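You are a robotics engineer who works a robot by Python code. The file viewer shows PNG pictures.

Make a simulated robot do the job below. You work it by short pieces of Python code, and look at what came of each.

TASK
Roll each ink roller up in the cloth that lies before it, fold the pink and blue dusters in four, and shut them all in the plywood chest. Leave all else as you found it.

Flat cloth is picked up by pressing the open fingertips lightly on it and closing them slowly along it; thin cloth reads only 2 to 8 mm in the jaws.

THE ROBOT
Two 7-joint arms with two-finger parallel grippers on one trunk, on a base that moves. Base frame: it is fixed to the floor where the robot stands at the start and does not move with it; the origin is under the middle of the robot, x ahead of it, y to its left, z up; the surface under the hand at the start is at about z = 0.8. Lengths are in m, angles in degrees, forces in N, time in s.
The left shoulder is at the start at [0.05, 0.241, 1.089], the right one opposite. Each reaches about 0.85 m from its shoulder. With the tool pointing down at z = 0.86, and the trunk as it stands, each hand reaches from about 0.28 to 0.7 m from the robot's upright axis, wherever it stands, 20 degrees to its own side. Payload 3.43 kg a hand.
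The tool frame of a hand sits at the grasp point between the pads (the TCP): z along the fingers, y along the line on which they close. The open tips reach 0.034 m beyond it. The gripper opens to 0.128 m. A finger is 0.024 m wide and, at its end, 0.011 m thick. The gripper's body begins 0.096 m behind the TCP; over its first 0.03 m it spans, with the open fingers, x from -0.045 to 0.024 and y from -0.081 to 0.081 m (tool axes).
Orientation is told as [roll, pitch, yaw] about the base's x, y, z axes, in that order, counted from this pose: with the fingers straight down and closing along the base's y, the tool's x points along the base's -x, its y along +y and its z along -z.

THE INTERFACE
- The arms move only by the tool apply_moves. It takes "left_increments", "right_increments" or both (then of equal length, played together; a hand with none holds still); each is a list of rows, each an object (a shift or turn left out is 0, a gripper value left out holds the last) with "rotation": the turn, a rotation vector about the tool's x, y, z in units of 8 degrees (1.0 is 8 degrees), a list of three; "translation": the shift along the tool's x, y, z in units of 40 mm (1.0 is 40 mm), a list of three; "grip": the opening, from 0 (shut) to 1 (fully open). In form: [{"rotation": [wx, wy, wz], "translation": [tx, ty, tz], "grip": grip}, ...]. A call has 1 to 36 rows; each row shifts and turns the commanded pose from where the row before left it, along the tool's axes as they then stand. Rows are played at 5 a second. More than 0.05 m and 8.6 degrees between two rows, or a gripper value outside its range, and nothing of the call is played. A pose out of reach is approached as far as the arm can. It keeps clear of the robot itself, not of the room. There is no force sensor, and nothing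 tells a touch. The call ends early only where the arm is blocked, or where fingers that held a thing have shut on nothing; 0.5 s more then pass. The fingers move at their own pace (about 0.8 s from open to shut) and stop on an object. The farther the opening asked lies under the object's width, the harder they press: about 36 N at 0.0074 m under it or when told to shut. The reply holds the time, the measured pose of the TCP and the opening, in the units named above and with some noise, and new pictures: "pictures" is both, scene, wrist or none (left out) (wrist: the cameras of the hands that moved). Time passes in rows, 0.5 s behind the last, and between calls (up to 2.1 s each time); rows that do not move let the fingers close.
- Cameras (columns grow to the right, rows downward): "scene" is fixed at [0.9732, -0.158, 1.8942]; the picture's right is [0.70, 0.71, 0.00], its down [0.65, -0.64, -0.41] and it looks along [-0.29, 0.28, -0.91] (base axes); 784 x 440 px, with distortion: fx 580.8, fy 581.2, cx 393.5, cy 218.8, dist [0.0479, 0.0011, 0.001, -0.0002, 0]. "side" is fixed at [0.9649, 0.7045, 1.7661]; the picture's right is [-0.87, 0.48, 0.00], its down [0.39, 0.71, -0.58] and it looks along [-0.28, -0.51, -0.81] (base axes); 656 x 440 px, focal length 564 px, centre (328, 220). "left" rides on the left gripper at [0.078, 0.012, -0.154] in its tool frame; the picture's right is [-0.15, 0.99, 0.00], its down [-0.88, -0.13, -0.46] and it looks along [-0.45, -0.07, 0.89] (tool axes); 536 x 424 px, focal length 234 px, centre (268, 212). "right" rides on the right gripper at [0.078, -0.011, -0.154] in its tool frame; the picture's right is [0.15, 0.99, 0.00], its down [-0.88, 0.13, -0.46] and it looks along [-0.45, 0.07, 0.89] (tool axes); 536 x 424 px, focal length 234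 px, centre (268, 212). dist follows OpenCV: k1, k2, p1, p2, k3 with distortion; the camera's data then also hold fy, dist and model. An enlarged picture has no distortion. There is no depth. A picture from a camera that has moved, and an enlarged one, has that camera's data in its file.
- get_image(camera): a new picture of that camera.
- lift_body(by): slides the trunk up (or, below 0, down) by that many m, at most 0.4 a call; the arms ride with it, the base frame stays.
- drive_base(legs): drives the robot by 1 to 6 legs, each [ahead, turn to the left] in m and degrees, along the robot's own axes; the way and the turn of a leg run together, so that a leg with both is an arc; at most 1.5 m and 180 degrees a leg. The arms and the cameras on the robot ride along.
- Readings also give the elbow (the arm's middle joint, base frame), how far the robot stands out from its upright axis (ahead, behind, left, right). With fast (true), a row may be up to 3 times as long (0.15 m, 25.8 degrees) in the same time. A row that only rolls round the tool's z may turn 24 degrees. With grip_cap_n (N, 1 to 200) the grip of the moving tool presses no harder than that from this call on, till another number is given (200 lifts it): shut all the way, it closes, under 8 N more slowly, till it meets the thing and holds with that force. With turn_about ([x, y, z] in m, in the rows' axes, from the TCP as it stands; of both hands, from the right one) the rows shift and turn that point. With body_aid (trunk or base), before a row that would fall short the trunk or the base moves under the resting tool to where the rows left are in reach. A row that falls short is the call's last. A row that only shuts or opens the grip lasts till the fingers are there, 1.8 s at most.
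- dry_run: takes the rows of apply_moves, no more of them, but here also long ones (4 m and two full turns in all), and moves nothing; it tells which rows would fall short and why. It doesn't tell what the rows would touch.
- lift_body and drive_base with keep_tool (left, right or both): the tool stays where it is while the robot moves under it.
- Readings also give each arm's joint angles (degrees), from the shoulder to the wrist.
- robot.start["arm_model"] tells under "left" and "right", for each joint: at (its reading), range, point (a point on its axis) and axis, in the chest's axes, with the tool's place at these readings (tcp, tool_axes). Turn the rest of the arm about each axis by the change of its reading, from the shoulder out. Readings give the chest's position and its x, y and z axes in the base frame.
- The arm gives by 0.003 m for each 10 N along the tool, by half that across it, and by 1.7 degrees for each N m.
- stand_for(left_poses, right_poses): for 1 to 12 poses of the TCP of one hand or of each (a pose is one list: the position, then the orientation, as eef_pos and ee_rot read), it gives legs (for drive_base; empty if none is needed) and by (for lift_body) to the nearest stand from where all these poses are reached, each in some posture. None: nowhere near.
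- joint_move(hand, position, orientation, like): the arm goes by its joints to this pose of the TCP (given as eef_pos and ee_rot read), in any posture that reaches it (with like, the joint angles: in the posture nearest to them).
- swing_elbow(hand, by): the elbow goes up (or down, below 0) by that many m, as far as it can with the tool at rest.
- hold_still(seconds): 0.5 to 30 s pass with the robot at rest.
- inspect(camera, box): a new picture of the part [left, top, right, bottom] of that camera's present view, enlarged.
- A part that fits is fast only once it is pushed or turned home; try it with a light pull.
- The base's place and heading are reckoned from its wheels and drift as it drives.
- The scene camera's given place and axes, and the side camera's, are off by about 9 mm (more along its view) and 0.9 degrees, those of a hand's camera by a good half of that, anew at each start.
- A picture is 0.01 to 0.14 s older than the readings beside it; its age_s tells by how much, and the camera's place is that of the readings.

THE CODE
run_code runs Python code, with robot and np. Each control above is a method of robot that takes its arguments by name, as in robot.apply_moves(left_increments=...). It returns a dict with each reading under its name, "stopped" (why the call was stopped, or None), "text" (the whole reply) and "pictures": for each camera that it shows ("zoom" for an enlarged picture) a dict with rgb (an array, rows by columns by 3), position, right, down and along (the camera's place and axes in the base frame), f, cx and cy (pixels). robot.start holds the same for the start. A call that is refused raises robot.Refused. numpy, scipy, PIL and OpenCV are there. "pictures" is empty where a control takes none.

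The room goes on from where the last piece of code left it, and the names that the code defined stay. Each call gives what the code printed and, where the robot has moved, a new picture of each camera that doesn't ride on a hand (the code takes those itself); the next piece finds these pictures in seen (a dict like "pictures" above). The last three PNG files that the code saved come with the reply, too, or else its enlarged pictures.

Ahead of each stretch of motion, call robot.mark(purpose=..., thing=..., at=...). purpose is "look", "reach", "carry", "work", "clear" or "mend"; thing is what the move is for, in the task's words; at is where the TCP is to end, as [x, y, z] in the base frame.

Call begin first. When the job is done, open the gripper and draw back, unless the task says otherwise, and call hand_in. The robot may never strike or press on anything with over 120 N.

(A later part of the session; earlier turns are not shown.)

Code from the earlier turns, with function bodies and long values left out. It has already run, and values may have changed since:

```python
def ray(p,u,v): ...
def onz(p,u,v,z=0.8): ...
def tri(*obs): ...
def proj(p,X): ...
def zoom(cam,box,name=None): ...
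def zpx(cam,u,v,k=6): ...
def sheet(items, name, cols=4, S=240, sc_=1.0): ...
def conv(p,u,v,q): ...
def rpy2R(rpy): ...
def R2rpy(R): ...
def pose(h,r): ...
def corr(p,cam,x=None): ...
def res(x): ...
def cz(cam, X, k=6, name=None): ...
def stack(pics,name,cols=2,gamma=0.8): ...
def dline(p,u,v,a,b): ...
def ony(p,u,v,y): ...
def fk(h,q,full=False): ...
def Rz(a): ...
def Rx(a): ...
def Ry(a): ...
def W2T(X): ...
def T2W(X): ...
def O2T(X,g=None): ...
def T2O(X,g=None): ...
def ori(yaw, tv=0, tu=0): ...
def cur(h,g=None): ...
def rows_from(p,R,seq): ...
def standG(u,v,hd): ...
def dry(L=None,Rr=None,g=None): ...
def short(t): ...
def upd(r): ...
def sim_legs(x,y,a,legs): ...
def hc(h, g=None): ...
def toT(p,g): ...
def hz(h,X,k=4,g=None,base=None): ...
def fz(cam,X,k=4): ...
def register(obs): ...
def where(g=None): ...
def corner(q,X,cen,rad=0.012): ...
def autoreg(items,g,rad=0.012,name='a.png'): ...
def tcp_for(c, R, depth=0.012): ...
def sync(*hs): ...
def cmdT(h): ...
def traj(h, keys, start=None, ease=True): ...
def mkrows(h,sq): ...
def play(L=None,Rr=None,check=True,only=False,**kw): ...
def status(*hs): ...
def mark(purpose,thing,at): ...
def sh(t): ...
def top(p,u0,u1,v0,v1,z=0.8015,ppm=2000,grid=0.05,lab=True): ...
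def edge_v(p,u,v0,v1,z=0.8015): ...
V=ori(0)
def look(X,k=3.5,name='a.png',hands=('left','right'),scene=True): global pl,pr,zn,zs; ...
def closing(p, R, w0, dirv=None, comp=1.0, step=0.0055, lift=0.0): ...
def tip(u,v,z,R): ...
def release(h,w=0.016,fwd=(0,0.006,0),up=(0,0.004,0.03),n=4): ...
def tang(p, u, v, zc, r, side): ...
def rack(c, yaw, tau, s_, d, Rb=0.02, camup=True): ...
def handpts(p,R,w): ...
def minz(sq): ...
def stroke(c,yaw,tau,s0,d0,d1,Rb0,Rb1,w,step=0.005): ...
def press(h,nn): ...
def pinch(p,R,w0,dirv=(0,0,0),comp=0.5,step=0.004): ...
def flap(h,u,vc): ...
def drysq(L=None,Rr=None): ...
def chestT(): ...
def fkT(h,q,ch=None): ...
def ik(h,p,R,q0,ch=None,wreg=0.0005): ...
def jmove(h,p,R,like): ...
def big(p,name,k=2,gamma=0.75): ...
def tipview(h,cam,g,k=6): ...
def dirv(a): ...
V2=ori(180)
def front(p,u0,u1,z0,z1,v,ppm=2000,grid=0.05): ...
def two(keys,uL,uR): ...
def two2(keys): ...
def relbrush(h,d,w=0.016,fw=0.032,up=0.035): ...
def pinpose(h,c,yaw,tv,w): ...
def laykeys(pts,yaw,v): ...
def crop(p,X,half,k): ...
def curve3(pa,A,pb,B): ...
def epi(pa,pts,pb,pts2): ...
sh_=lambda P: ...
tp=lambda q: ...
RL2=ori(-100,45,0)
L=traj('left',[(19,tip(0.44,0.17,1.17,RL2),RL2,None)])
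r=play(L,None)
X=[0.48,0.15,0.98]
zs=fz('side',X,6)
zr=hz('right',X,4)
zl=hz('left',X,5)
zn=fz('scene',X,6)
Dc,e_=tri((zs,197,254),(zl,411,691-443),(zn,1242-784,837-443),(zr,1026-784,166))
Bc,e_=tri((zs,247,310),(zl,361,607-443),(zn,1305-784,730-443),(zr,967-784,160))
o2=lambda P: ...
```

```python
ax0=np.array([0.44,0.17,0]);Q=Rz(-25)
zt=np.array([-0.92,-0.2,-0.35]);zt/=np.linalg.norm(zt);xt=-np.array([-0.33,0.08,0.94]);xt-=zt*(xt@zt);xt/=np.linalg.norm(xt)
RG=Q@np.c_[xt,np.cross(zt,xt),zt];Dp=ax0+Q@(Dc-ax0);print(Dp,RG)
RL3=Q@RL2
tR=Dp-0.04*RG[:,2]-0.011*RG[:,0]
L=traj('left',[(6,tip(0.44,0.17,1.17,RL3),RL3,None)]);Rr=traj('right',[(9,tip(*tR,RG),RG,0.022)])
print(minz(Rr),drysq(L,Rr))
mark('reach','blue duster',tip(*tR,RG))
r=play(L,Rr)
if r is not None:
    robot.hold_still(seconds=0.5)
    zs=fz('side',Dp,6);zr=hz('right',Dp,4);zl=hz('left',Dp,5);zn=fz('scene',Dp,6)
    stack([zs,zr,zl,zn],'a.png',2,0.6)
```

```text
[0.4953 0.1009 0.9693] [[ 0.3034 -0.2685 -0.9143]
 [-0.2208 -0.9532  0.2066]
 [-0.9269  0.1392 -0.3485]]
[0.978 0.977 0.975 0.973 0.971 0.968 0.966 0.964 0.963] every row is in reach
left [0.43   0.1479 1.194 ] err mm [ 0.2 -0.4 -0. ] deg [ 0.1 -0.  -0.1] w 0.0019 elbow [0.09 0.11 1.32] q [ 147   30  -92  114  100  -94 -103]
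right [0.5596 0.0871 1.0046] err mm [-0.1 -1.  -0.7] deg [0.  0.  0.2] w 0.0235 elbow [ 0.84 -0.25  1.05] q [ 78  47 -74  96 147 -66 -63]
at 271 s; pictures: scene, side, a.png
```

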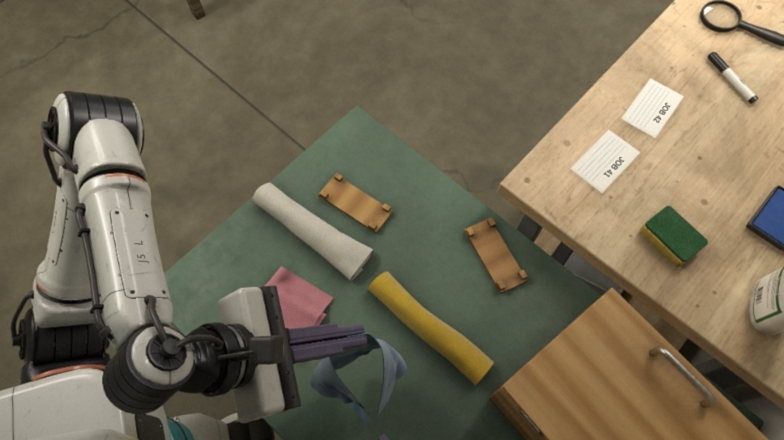

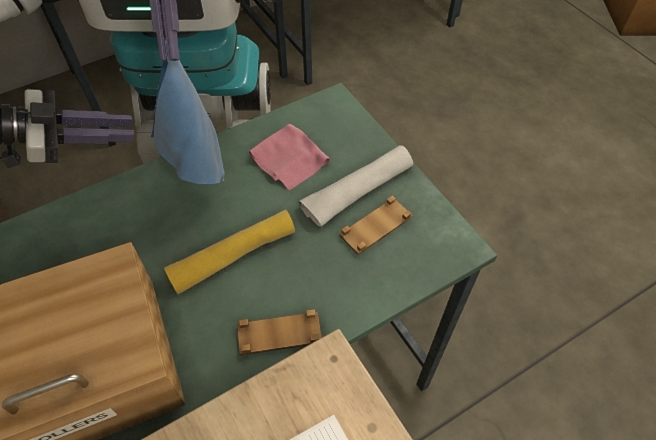

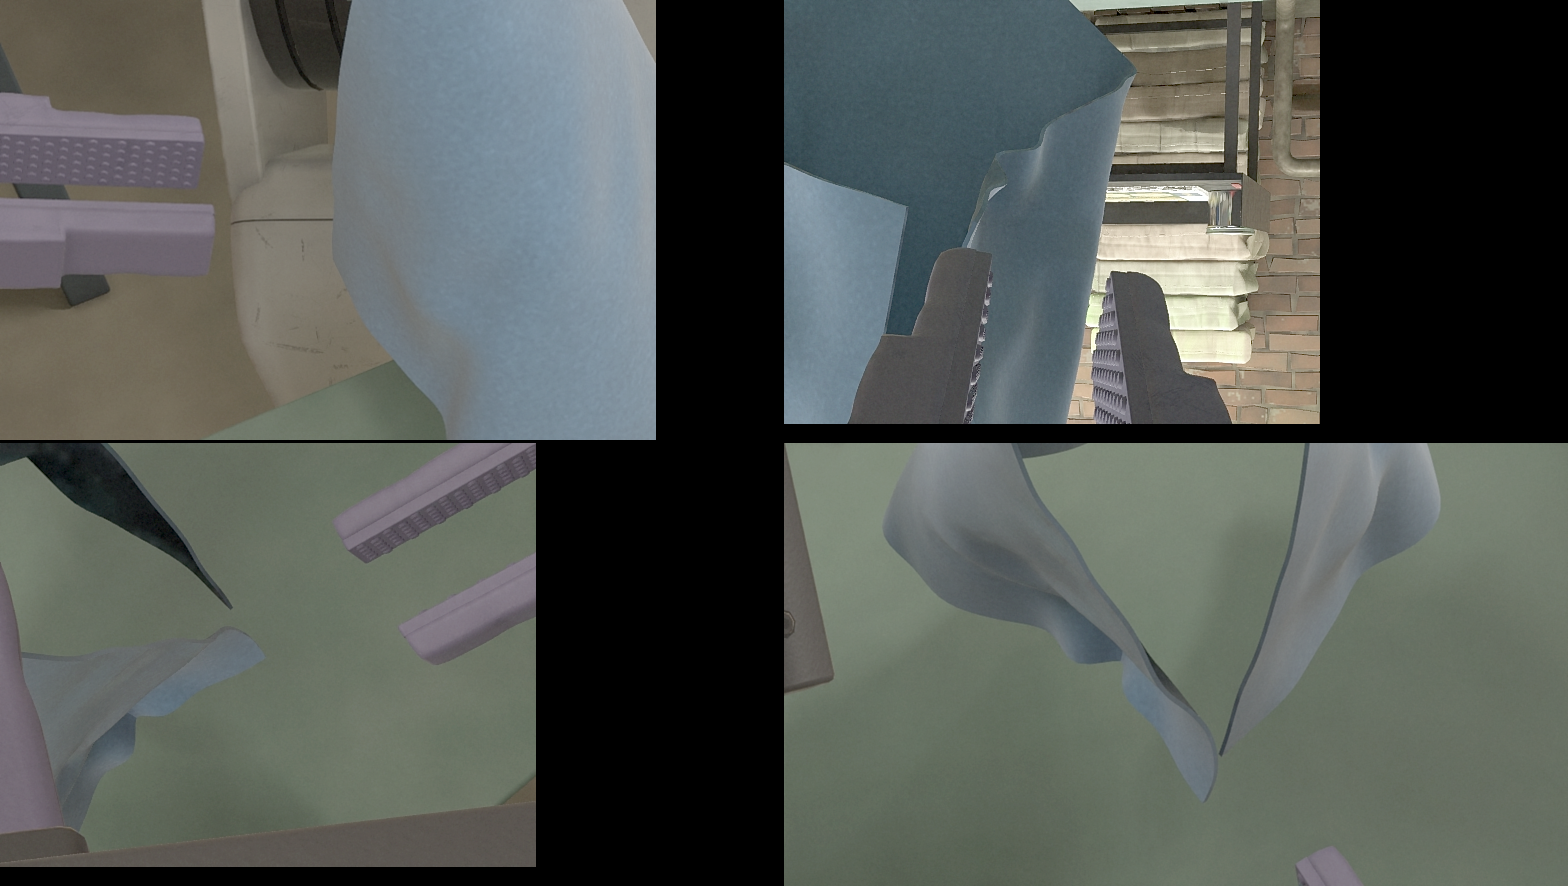

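```python
Dc,e_=tri((zl,265,657-443),(zn,1206-784,801-443),(zr,1003-784,187));print('D',Dc,e_)
Bc,e_=tri((zs,333,255),(zl,232,608-443),(zn,1221-784,754-443),(zr,907-784,207));print('B',Bc,e_)
p,R=cur('right')[:2]
print(R.T@(Dc-p),R.T@(Bc-p))
E=curve3(zl,sh_([(250,638),(232,627),(210,636),(180,642),(130,648)]),zn,o2([(1206,801),(1216,770),(1213,740),(1195,712),(1165,685),(1125,625),(1075,550)]));print((E[:,:3]-p)@R,E[:,3])
E=curve3(zl,sh_([(215,585),(195,555),(165,515)]),zn,o2([(1221,754),(1240,690),(1270,615),(1292,540),(1305,445)]));print((E[:,:3]-p)@R,E[:,3])
E=curve3(zl,sh_([(240,675),(200,693),(170,712),(135,714)]),zn,o2([(1206,801),(1180,765),(1155,730),(1125,695),(1122,660)]));print((E[:,:3]-p)@R,E[:,3])
zs=fz('side',Dp,6);zr=hz('right',Dp,4);zl=hz('left',Dp,5);zn=fz('scene',Dp,6)
stack([zs,zr,zl,zn],'a.png',2,0.6)
```

```text
D [0.4982 0.1068 0.9631] [0.005753931748421718, 0.0009406187041778714, 0.005245172887599819]
B [0.4993 0.1227 0.971 ] [0.004190641444089169, 0.004263487195010717, 0.0070114565616475645, 0.013478917782177132]
[ 0.0155 -0.0083  0.0746] [ 0.005  -0.0227  0.0741]
[[ 0.0208 -0.0113  0.0778]
 [ 0.0128 -0.0151  0.0793]
 [ 0.0255 -0.0195  0.0898]
 [-0.0307 -0.0076  0.0851]
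 [-0.0884  0.003   0.0818]] [0.     0.     0.     0.     0.0001]
[[-0.0252 -0.0184  0.0694]
 [-0.0465 -0.0222  0.0656]
 [-0.0691 -0.0283  0.0624]] [0. 0. 0.]
[[ 0.0658 -0.0149  0.0973]
 [ 0.1335 -0.0289  0.1308]
 [ 0.1467 -0.0307  0.1501]
 [ 0.0459 -0.0139  0.1321]] [0.0025 0.0002 0.     0.    ]
at 271 s; pictures: a.png
```

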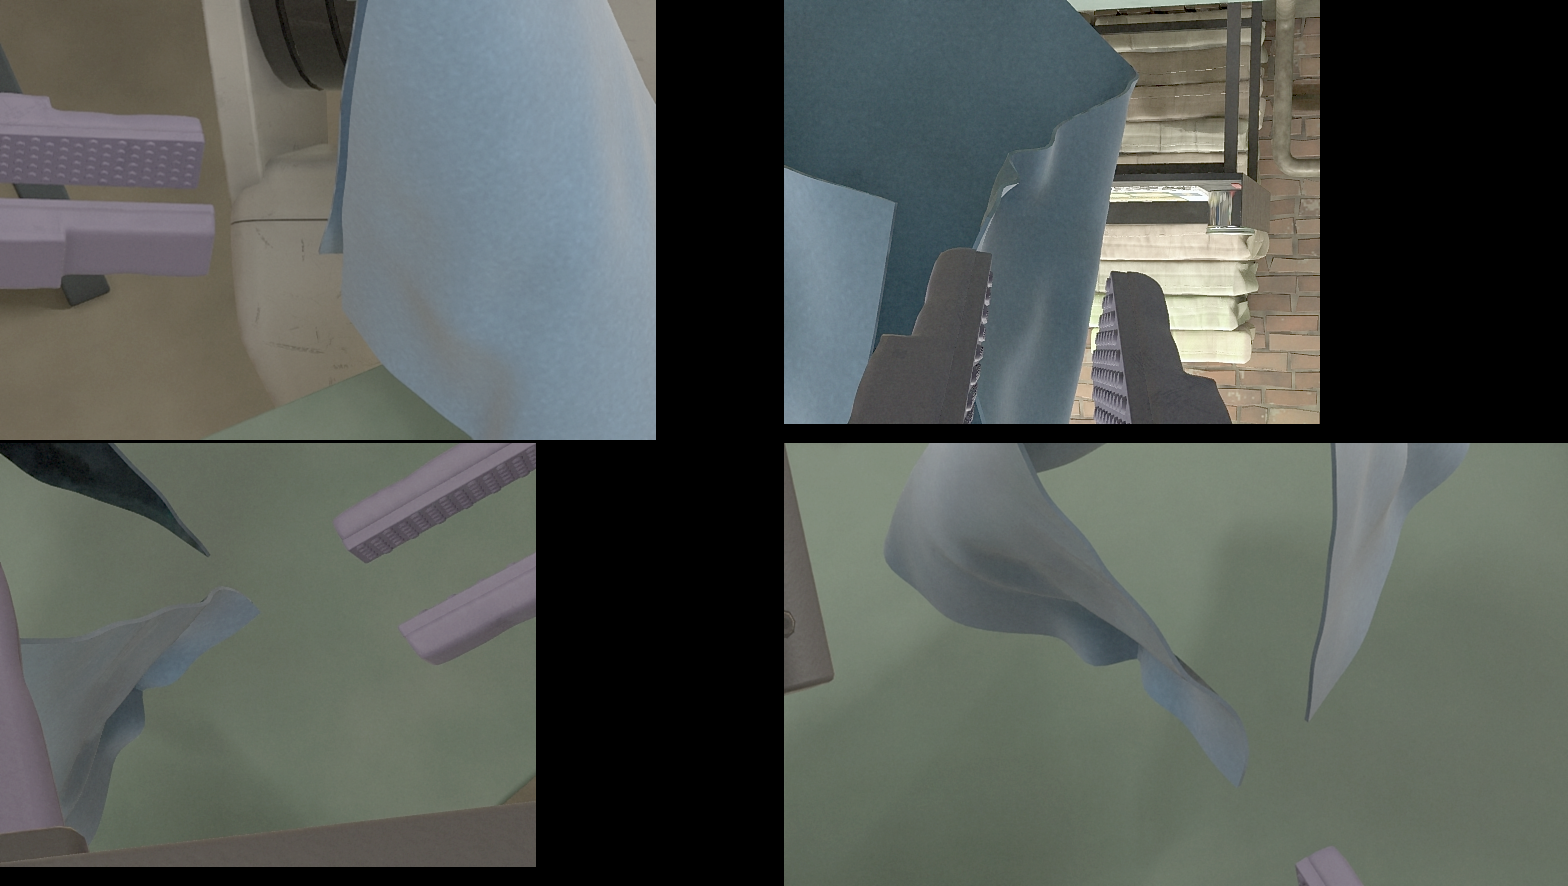

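```python
robot.hold_still(seconds=4)
zs=fz('side',Dp,6);zr=hz('right',Dp,4);zl=hz('left',Dp,5);zn=fz('scene',Dp,6)
stack([zs,zr,zl,zn],'a.png',2,0.6)
```

```text
at 275 s; pictures: scene, side, a.png
```

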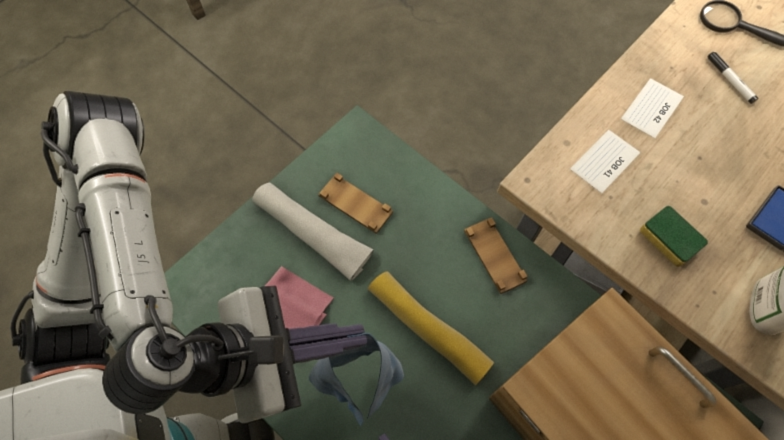

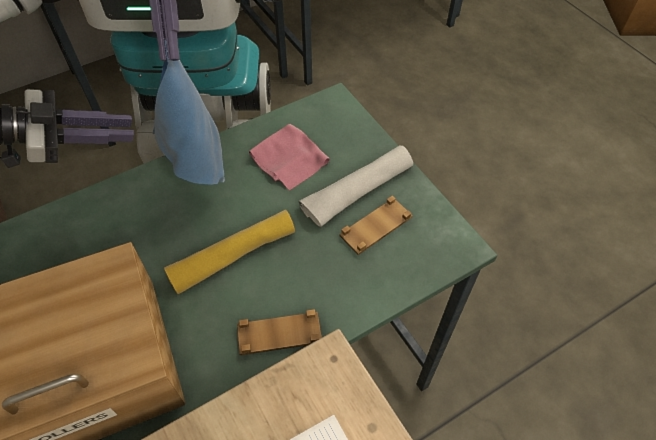

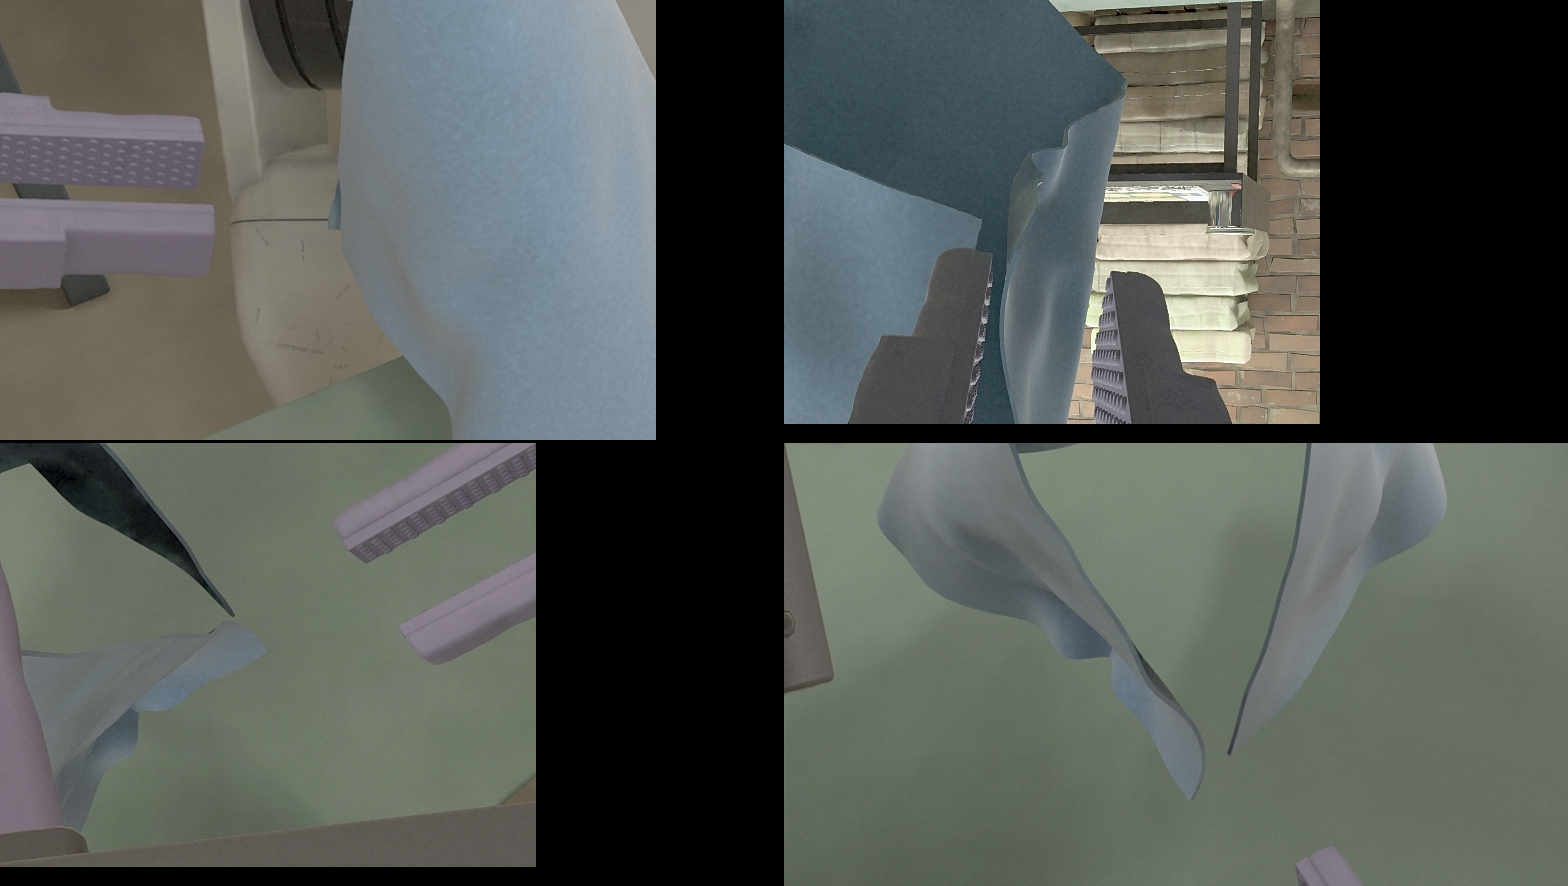

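```python
ims=[]
for i in range(6):
    robot.hold_still(seconds=0.7 if i else 5)
    ims.append(hz('left',Dp,6))
stack(ims,'a.png',3,0.6)
```

```text
at 286 s; pictures: scene, side, a.png
```

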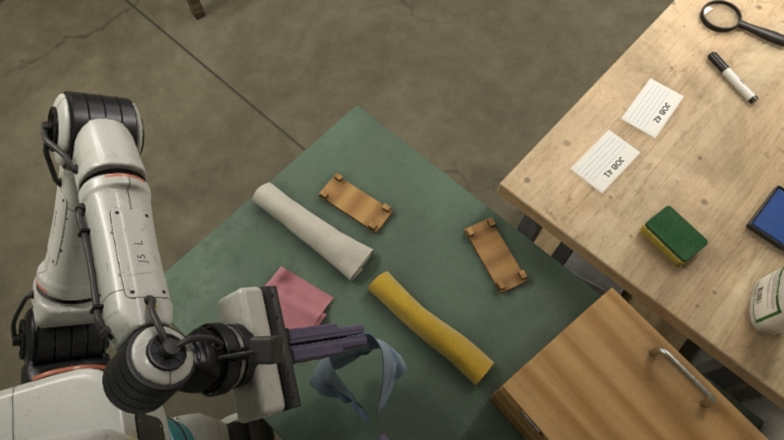

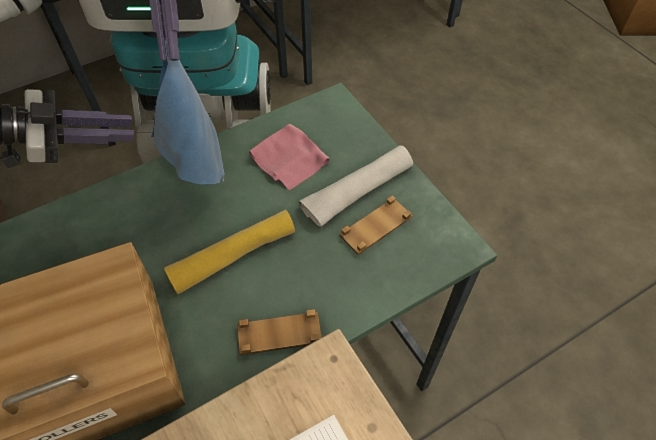

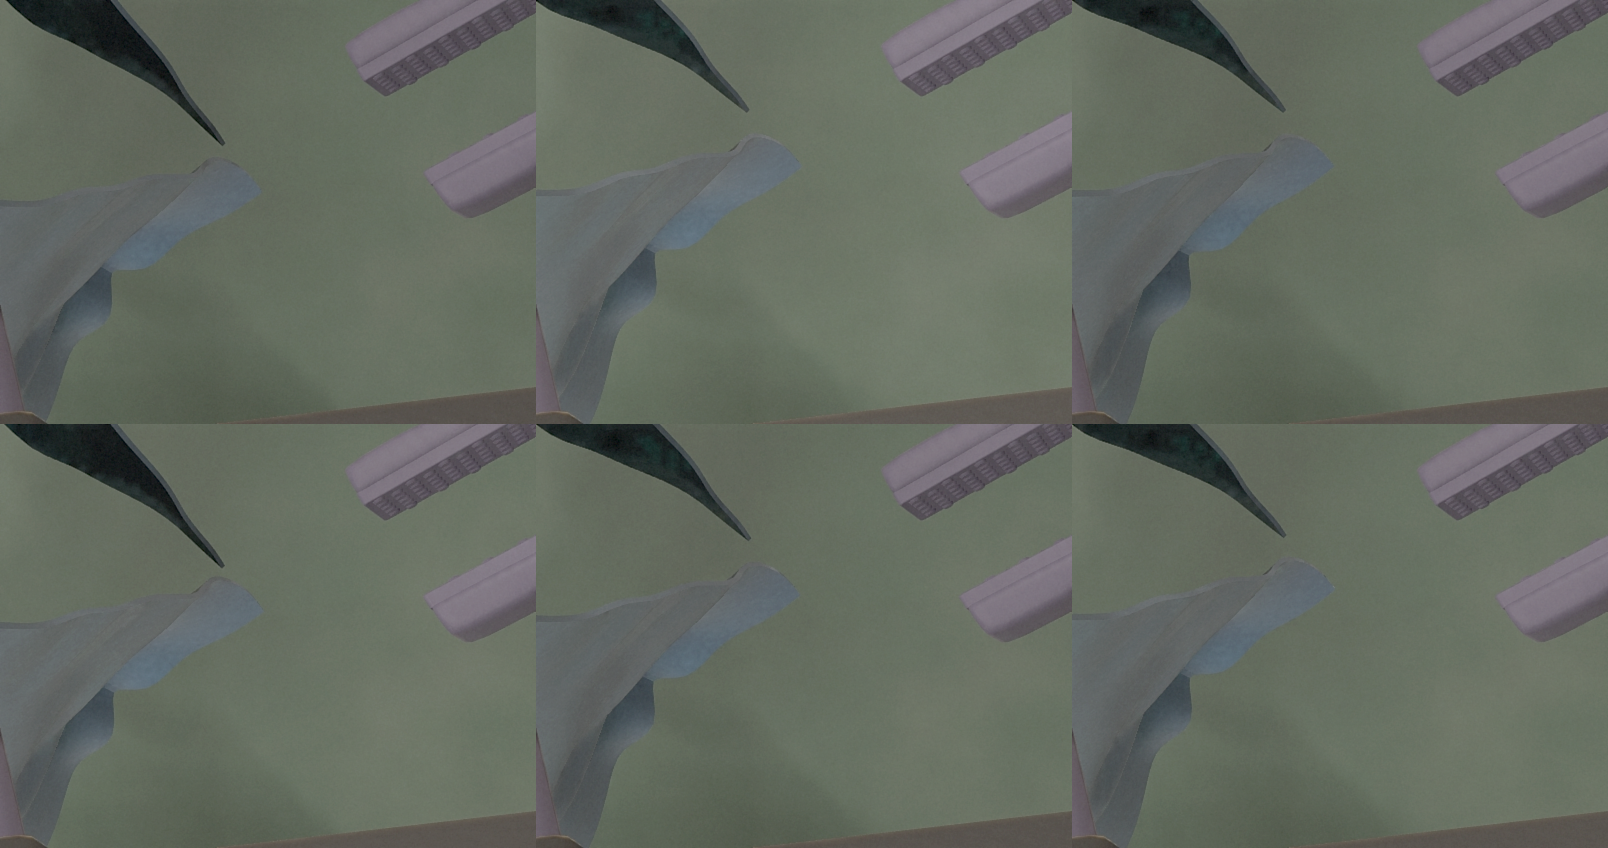

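```python
import cv2
p,R=cur('right')[:2]
ims=[]
for i in range(6):
    robot.hold_still(seconds=0.6 if i else 3)
    z=hz('right',p+R@[0.003,-0.012,0.0745],6);im=z['rgb'].copy()
    for x in (-0.012,0,0.012):
        for y in np.arange(-0.03,0.0101,0.005):
            q=proj(z,p+R@[x,y,0.0745])[0];cv2.circle(im,(int(q[0]),int(q[1])),3 if abs(y)<1e-6 else 1,(255,0,0),-1)
    z=dict(z);z['rgb']=im;ims.append(z)
stack(ims,'a.png',3,0.6)
```

```text
at 292 s; pictures: scene, side, a.png
```

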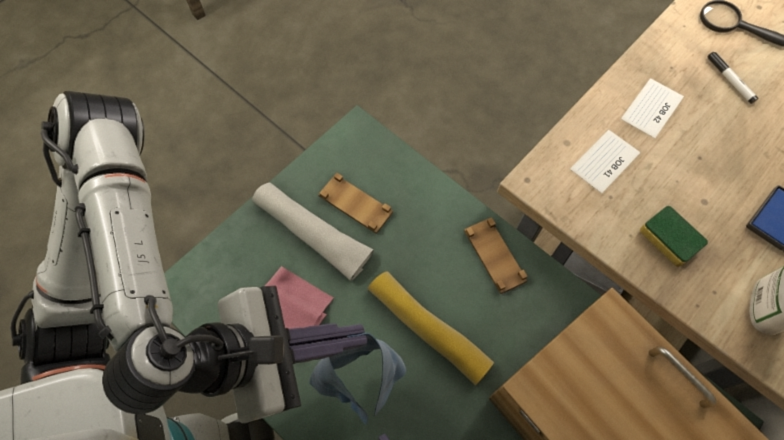

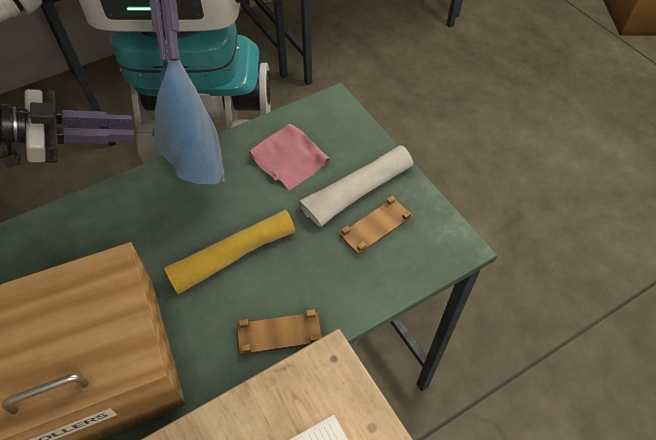

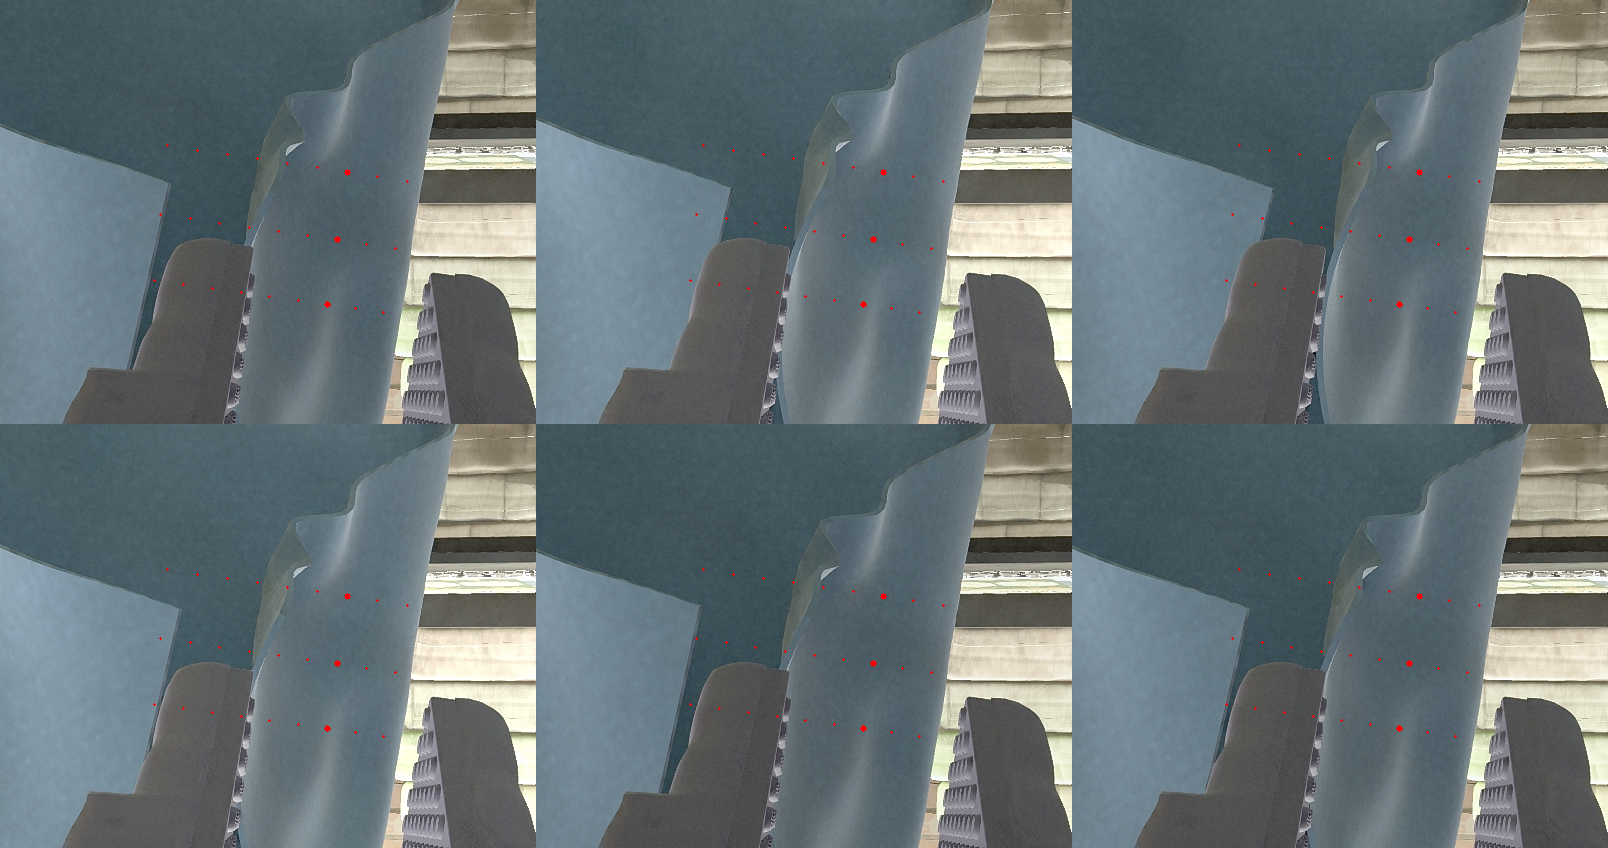

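```python
p,R=cmdT('right')[:2]
pm=p+R@np.array([0.003,-0.007,0.03]);pg=p+R@np.array([0.0035,-0.008,0.072])
mark('reach','blue duster',pg)
pg2=pg+R@[0,-0.002,0]
Rr=traj('right',[(3,pm,R,0.0235),(5,pg,R,0.0235)])+[(pg2,R,w) for w in (0.014,0.006,0,0,0)]
r=play(None,Rr)
zs=fz('side',Dp,5);zr=hz('right',Dp,3);zl=hz('left',Dp,4);zn=fz('scene',Dp,5)
stack([zs,zr,zl,zn],'a.png',2,0.6)
```

```text
right [0.4979 0.1106 0.9753] err mm [ 0.3 -1.1 -0.3] deg [-0.  -0.1 -0. ] w 0.0019 elbow [ 0.82 -0.22  1.03] q [ 77  40 -78  98 142 -57 -61]
at 296 s; pictures: scene, side, a.png
```

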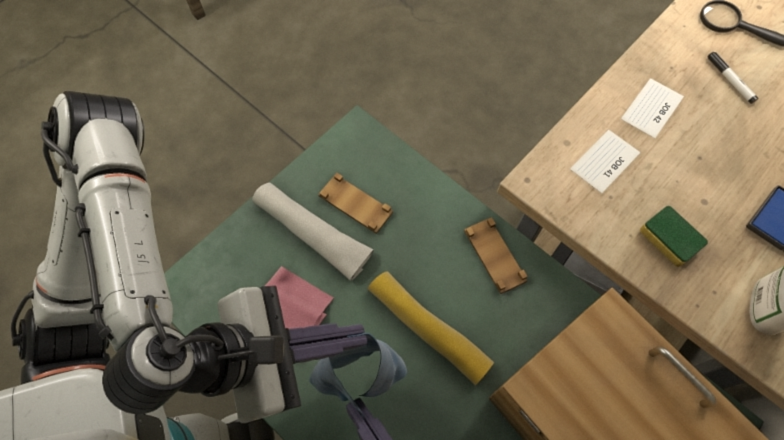

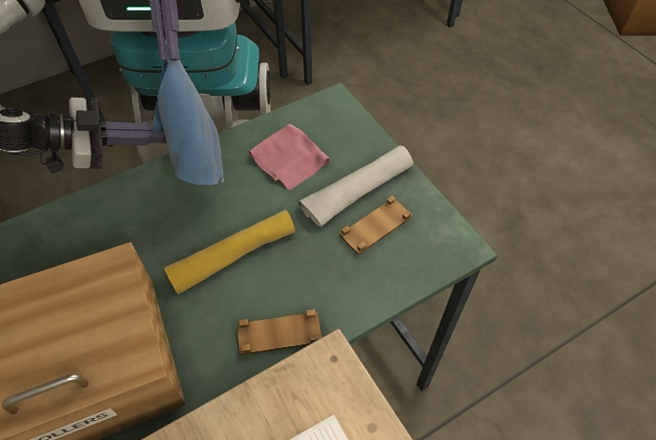

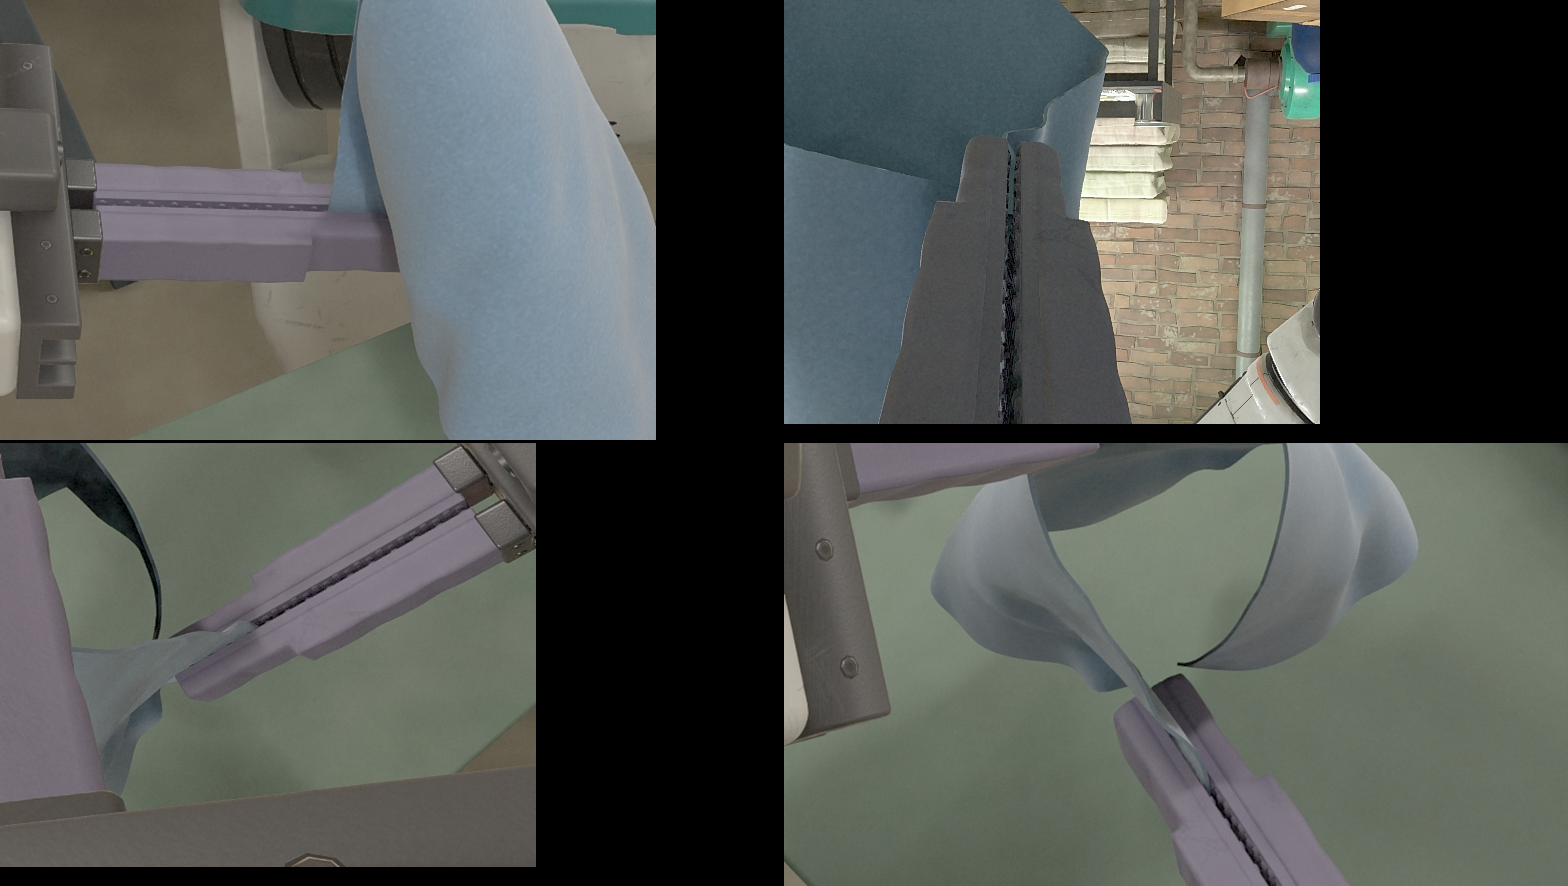

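```python
RLm=Rz(-15)@ori(-45,22,0);RRm=Rz(-6)@ori(180,-3,-32)
L=traj('left',[(11,tip(0.385,0.195,1.125,RLm),RLm,None),(11,tip(0.36,0.225,1.065,V),V,None)])
Rr=traj('right',[(11,tip(0.555,0.165,1.03,RRm),RRm,None),(11,tip(0.58,0.225,1.065,V2),V2,None)])
cn=lambda q:q[0]+q[1]@[0.011,0,0.003]
print([round(float(np.linalg.norm(cn(a)-cn(b))),3) for a,b in zip(L,Rr)])
print(np.linalg.norm(cn(cmdT('left'))-cn(cmdT('right'))))
print(drysq(L,Rr))
```

```text
[0.244, 0.24, 0.235, 0.231, 0.228, 0.226, 0.226, 0.228, 0.23, 0.232, 0.232, 0.232, 0.232, 0.232, 0.233, 0.234, 0.235, 0.237, 0.238, 0.24, 0.241, 0.242]
0.2477553837204605
every row is in reach
at 296 s; pictures: scene, side
```

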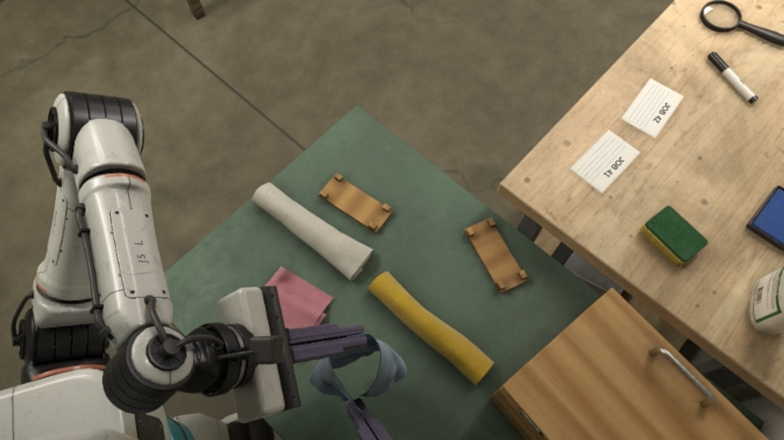

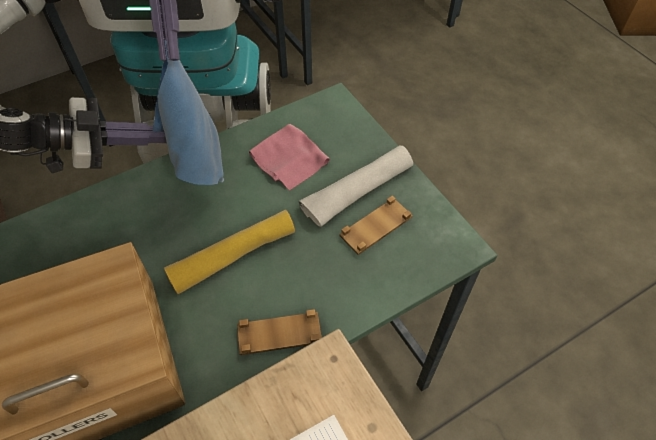

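```python
mark('work','blue duster',tip(0.58,0.225,1.065,V2))
r=play(L,Rr)
robot.hold_still(seconds=1.0)
X=[0.47,0.22,0.95]
stack([fz('side',X,2.3),fz('scene',X,2.5),hz('left',X,1.5),hz('right',X,1.5)],'a.png',2,0.7)
```

```text
left [0.3606 0.2246 1.0987] err mm [ 0.6 -0.4 -0.3] deg [0.2 0.  0. ] w 0.0019 elbow [0.07 0.15 1.28] q [ 138   36 -113   90  127  -98  -11]
right [0.5801 0.2229 1.0981] err mm [ 0.1 -2.1 -0.9] deg [0.2 0.3 0.1] w 0.0019 elbow [ 0.59 -0.06  1.22] q [ 117  -15  -95   18  110 -111  -85]
at 302 s; pictures: scene, side, a.png
```

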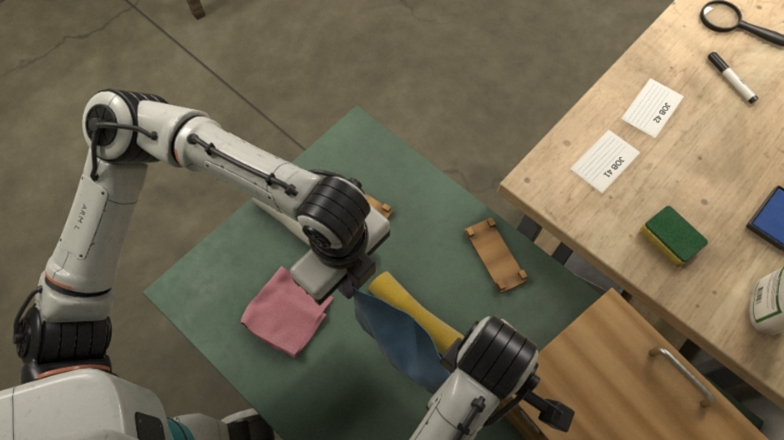

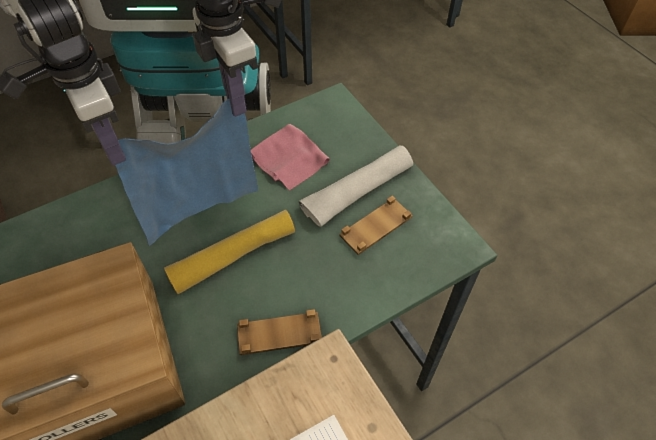

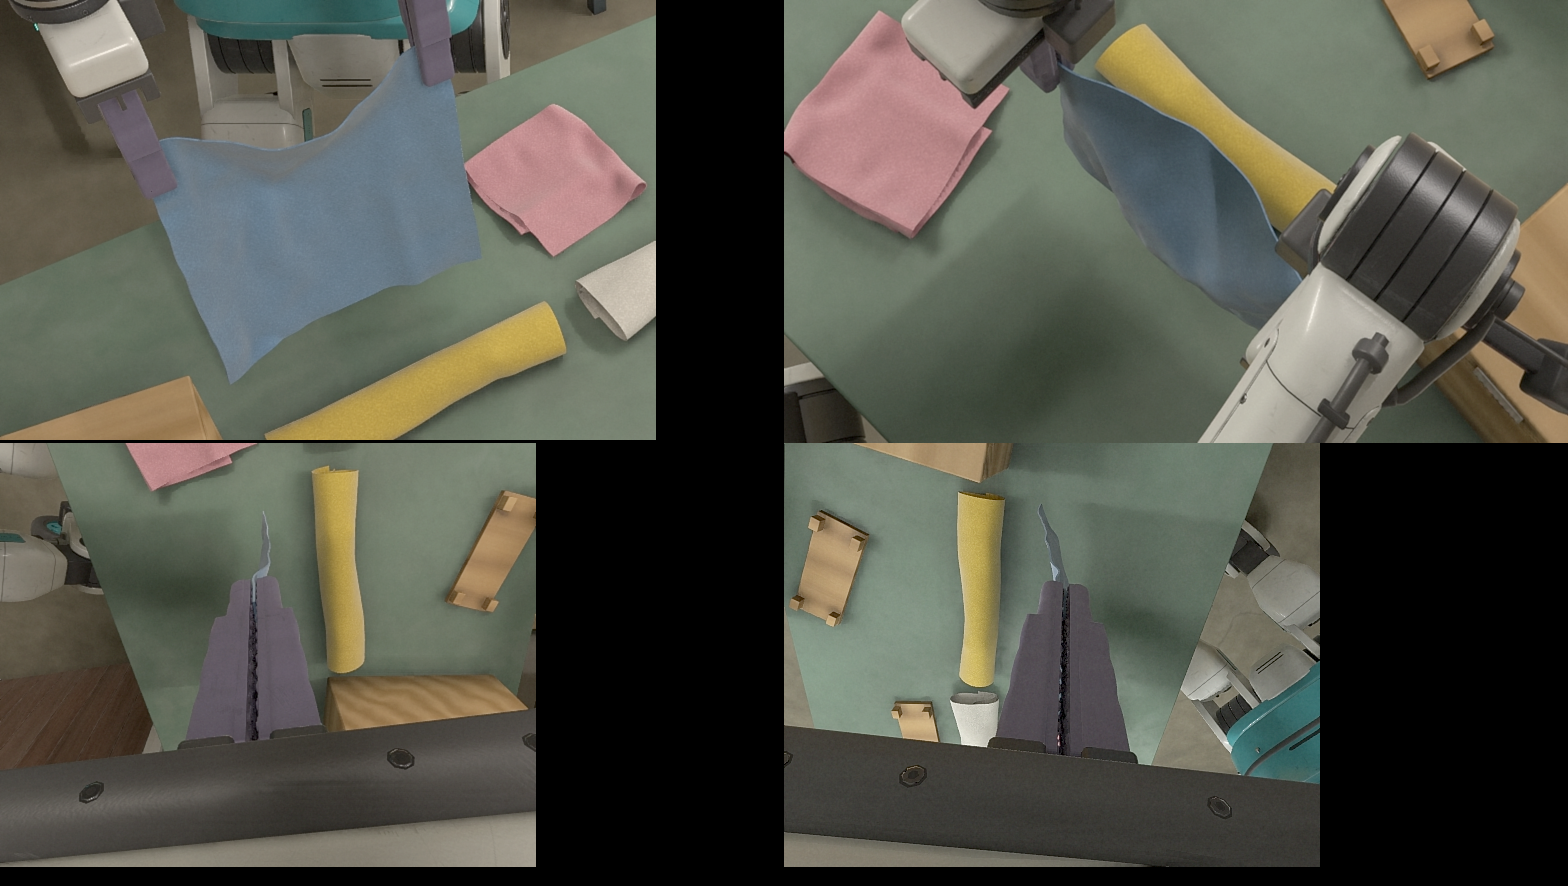

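```python
zs=fz('side',X,2.3);zl=hz('left',[0.345,0.225,0.85],5);zr=hz('right',[0.595,0.225,0.85],5)
stack([zs,zl,zr],'a.png',3,0.7)
```

```text
at 302 s; pictures: a.png
```

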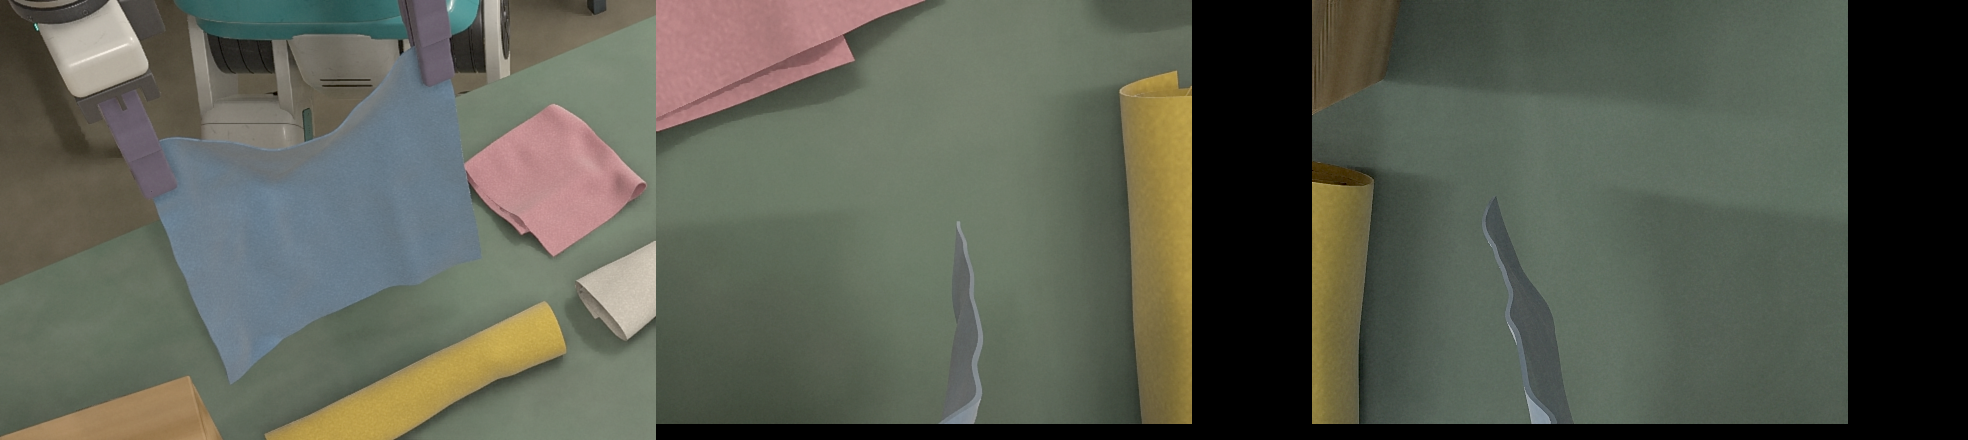

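```python
print(tri((zs,481,258),(zl,959-656,222)));print(tri((zs,231,382),(zr,1497-1312,197)))
uL,uR=0.357,0.582
keys=[(4,0.238,1.035,8,None),(3,0.212,1.008,10,None),(4,0.155,0.982,8,None),(5,0.08,0.928,3,None),(5,0.015,0.87,-4,None)]
L,Rr=two(keys,uL,uR);print(drysq(L,Rr))
```

```text
(array([0.351 , 0.2356, 0.8396]), [0.0005199911818902877, 0.0005199911818903119])
(array([0.5939, 0.2519, 0.8466]), [0.0016635782783543536, 0.001663578278354557])
every row is in reach
at 302 s; pictures: scene, side
```

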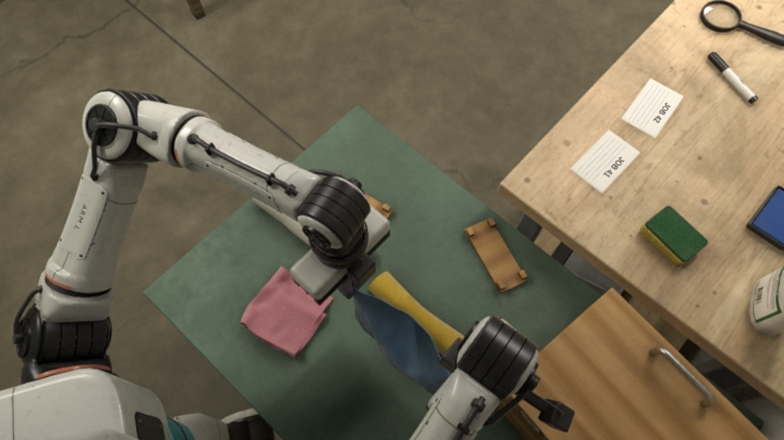

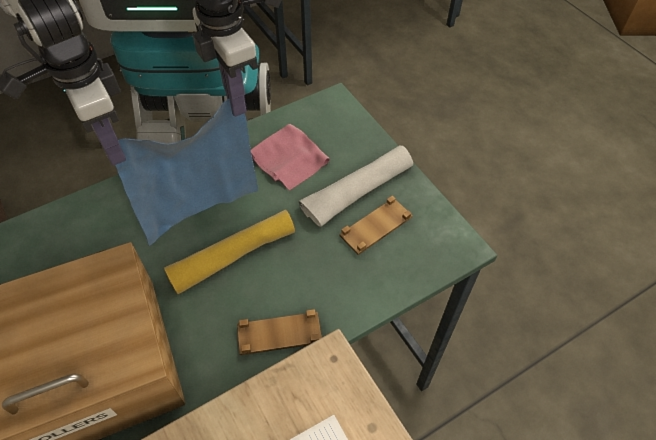

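```python
uL,uR=0.357,0.583
keys=[(4,0.222,1.035,5,None),(3,0.20,1.012,8,None),(4,0.15,0.985,8,None),(5,0.08,0.93,3,None),(5,0.018,0.872,-4,None)]
L,Rr=two(keys,uL,uR)
mark('work','blue duster',Rr[-1][0])
r=play(L,Rr)
X=[0.47,0.11,0.82]
zs=fz('side',X,3);zn=fz('scene',X,3);pl=hc('left');pr=hc('right')
stack([zs,zn,pl,pr],'a.png',2,0.7)
stack([top(zs,0.3,0.65,-0.02,0.28),top(zn,0.3,0.65,-0.02,0.28)],'b.png',2,0.7)
```

```text
left [0.3566 0.0205 0.9054] err mm [-0.4  0.1 -0.5] deg [-0.3  0.  -0.4] w 0.0019 elbow [0.12 0.17 1.26] q [ 131   30 -116  136  118  -62   30]
right [0.5811 0.0186 0.9044] err mm [-1.9 -1.8 -1.5] deg [-0.   0.4  0. ] w 0.0019 elbow [ 0.79 -0.18  1.18] q [ 110   30 -103  112  108  -84  -42]
at 307 s; pictures: scene, side, a.png, b.png
```

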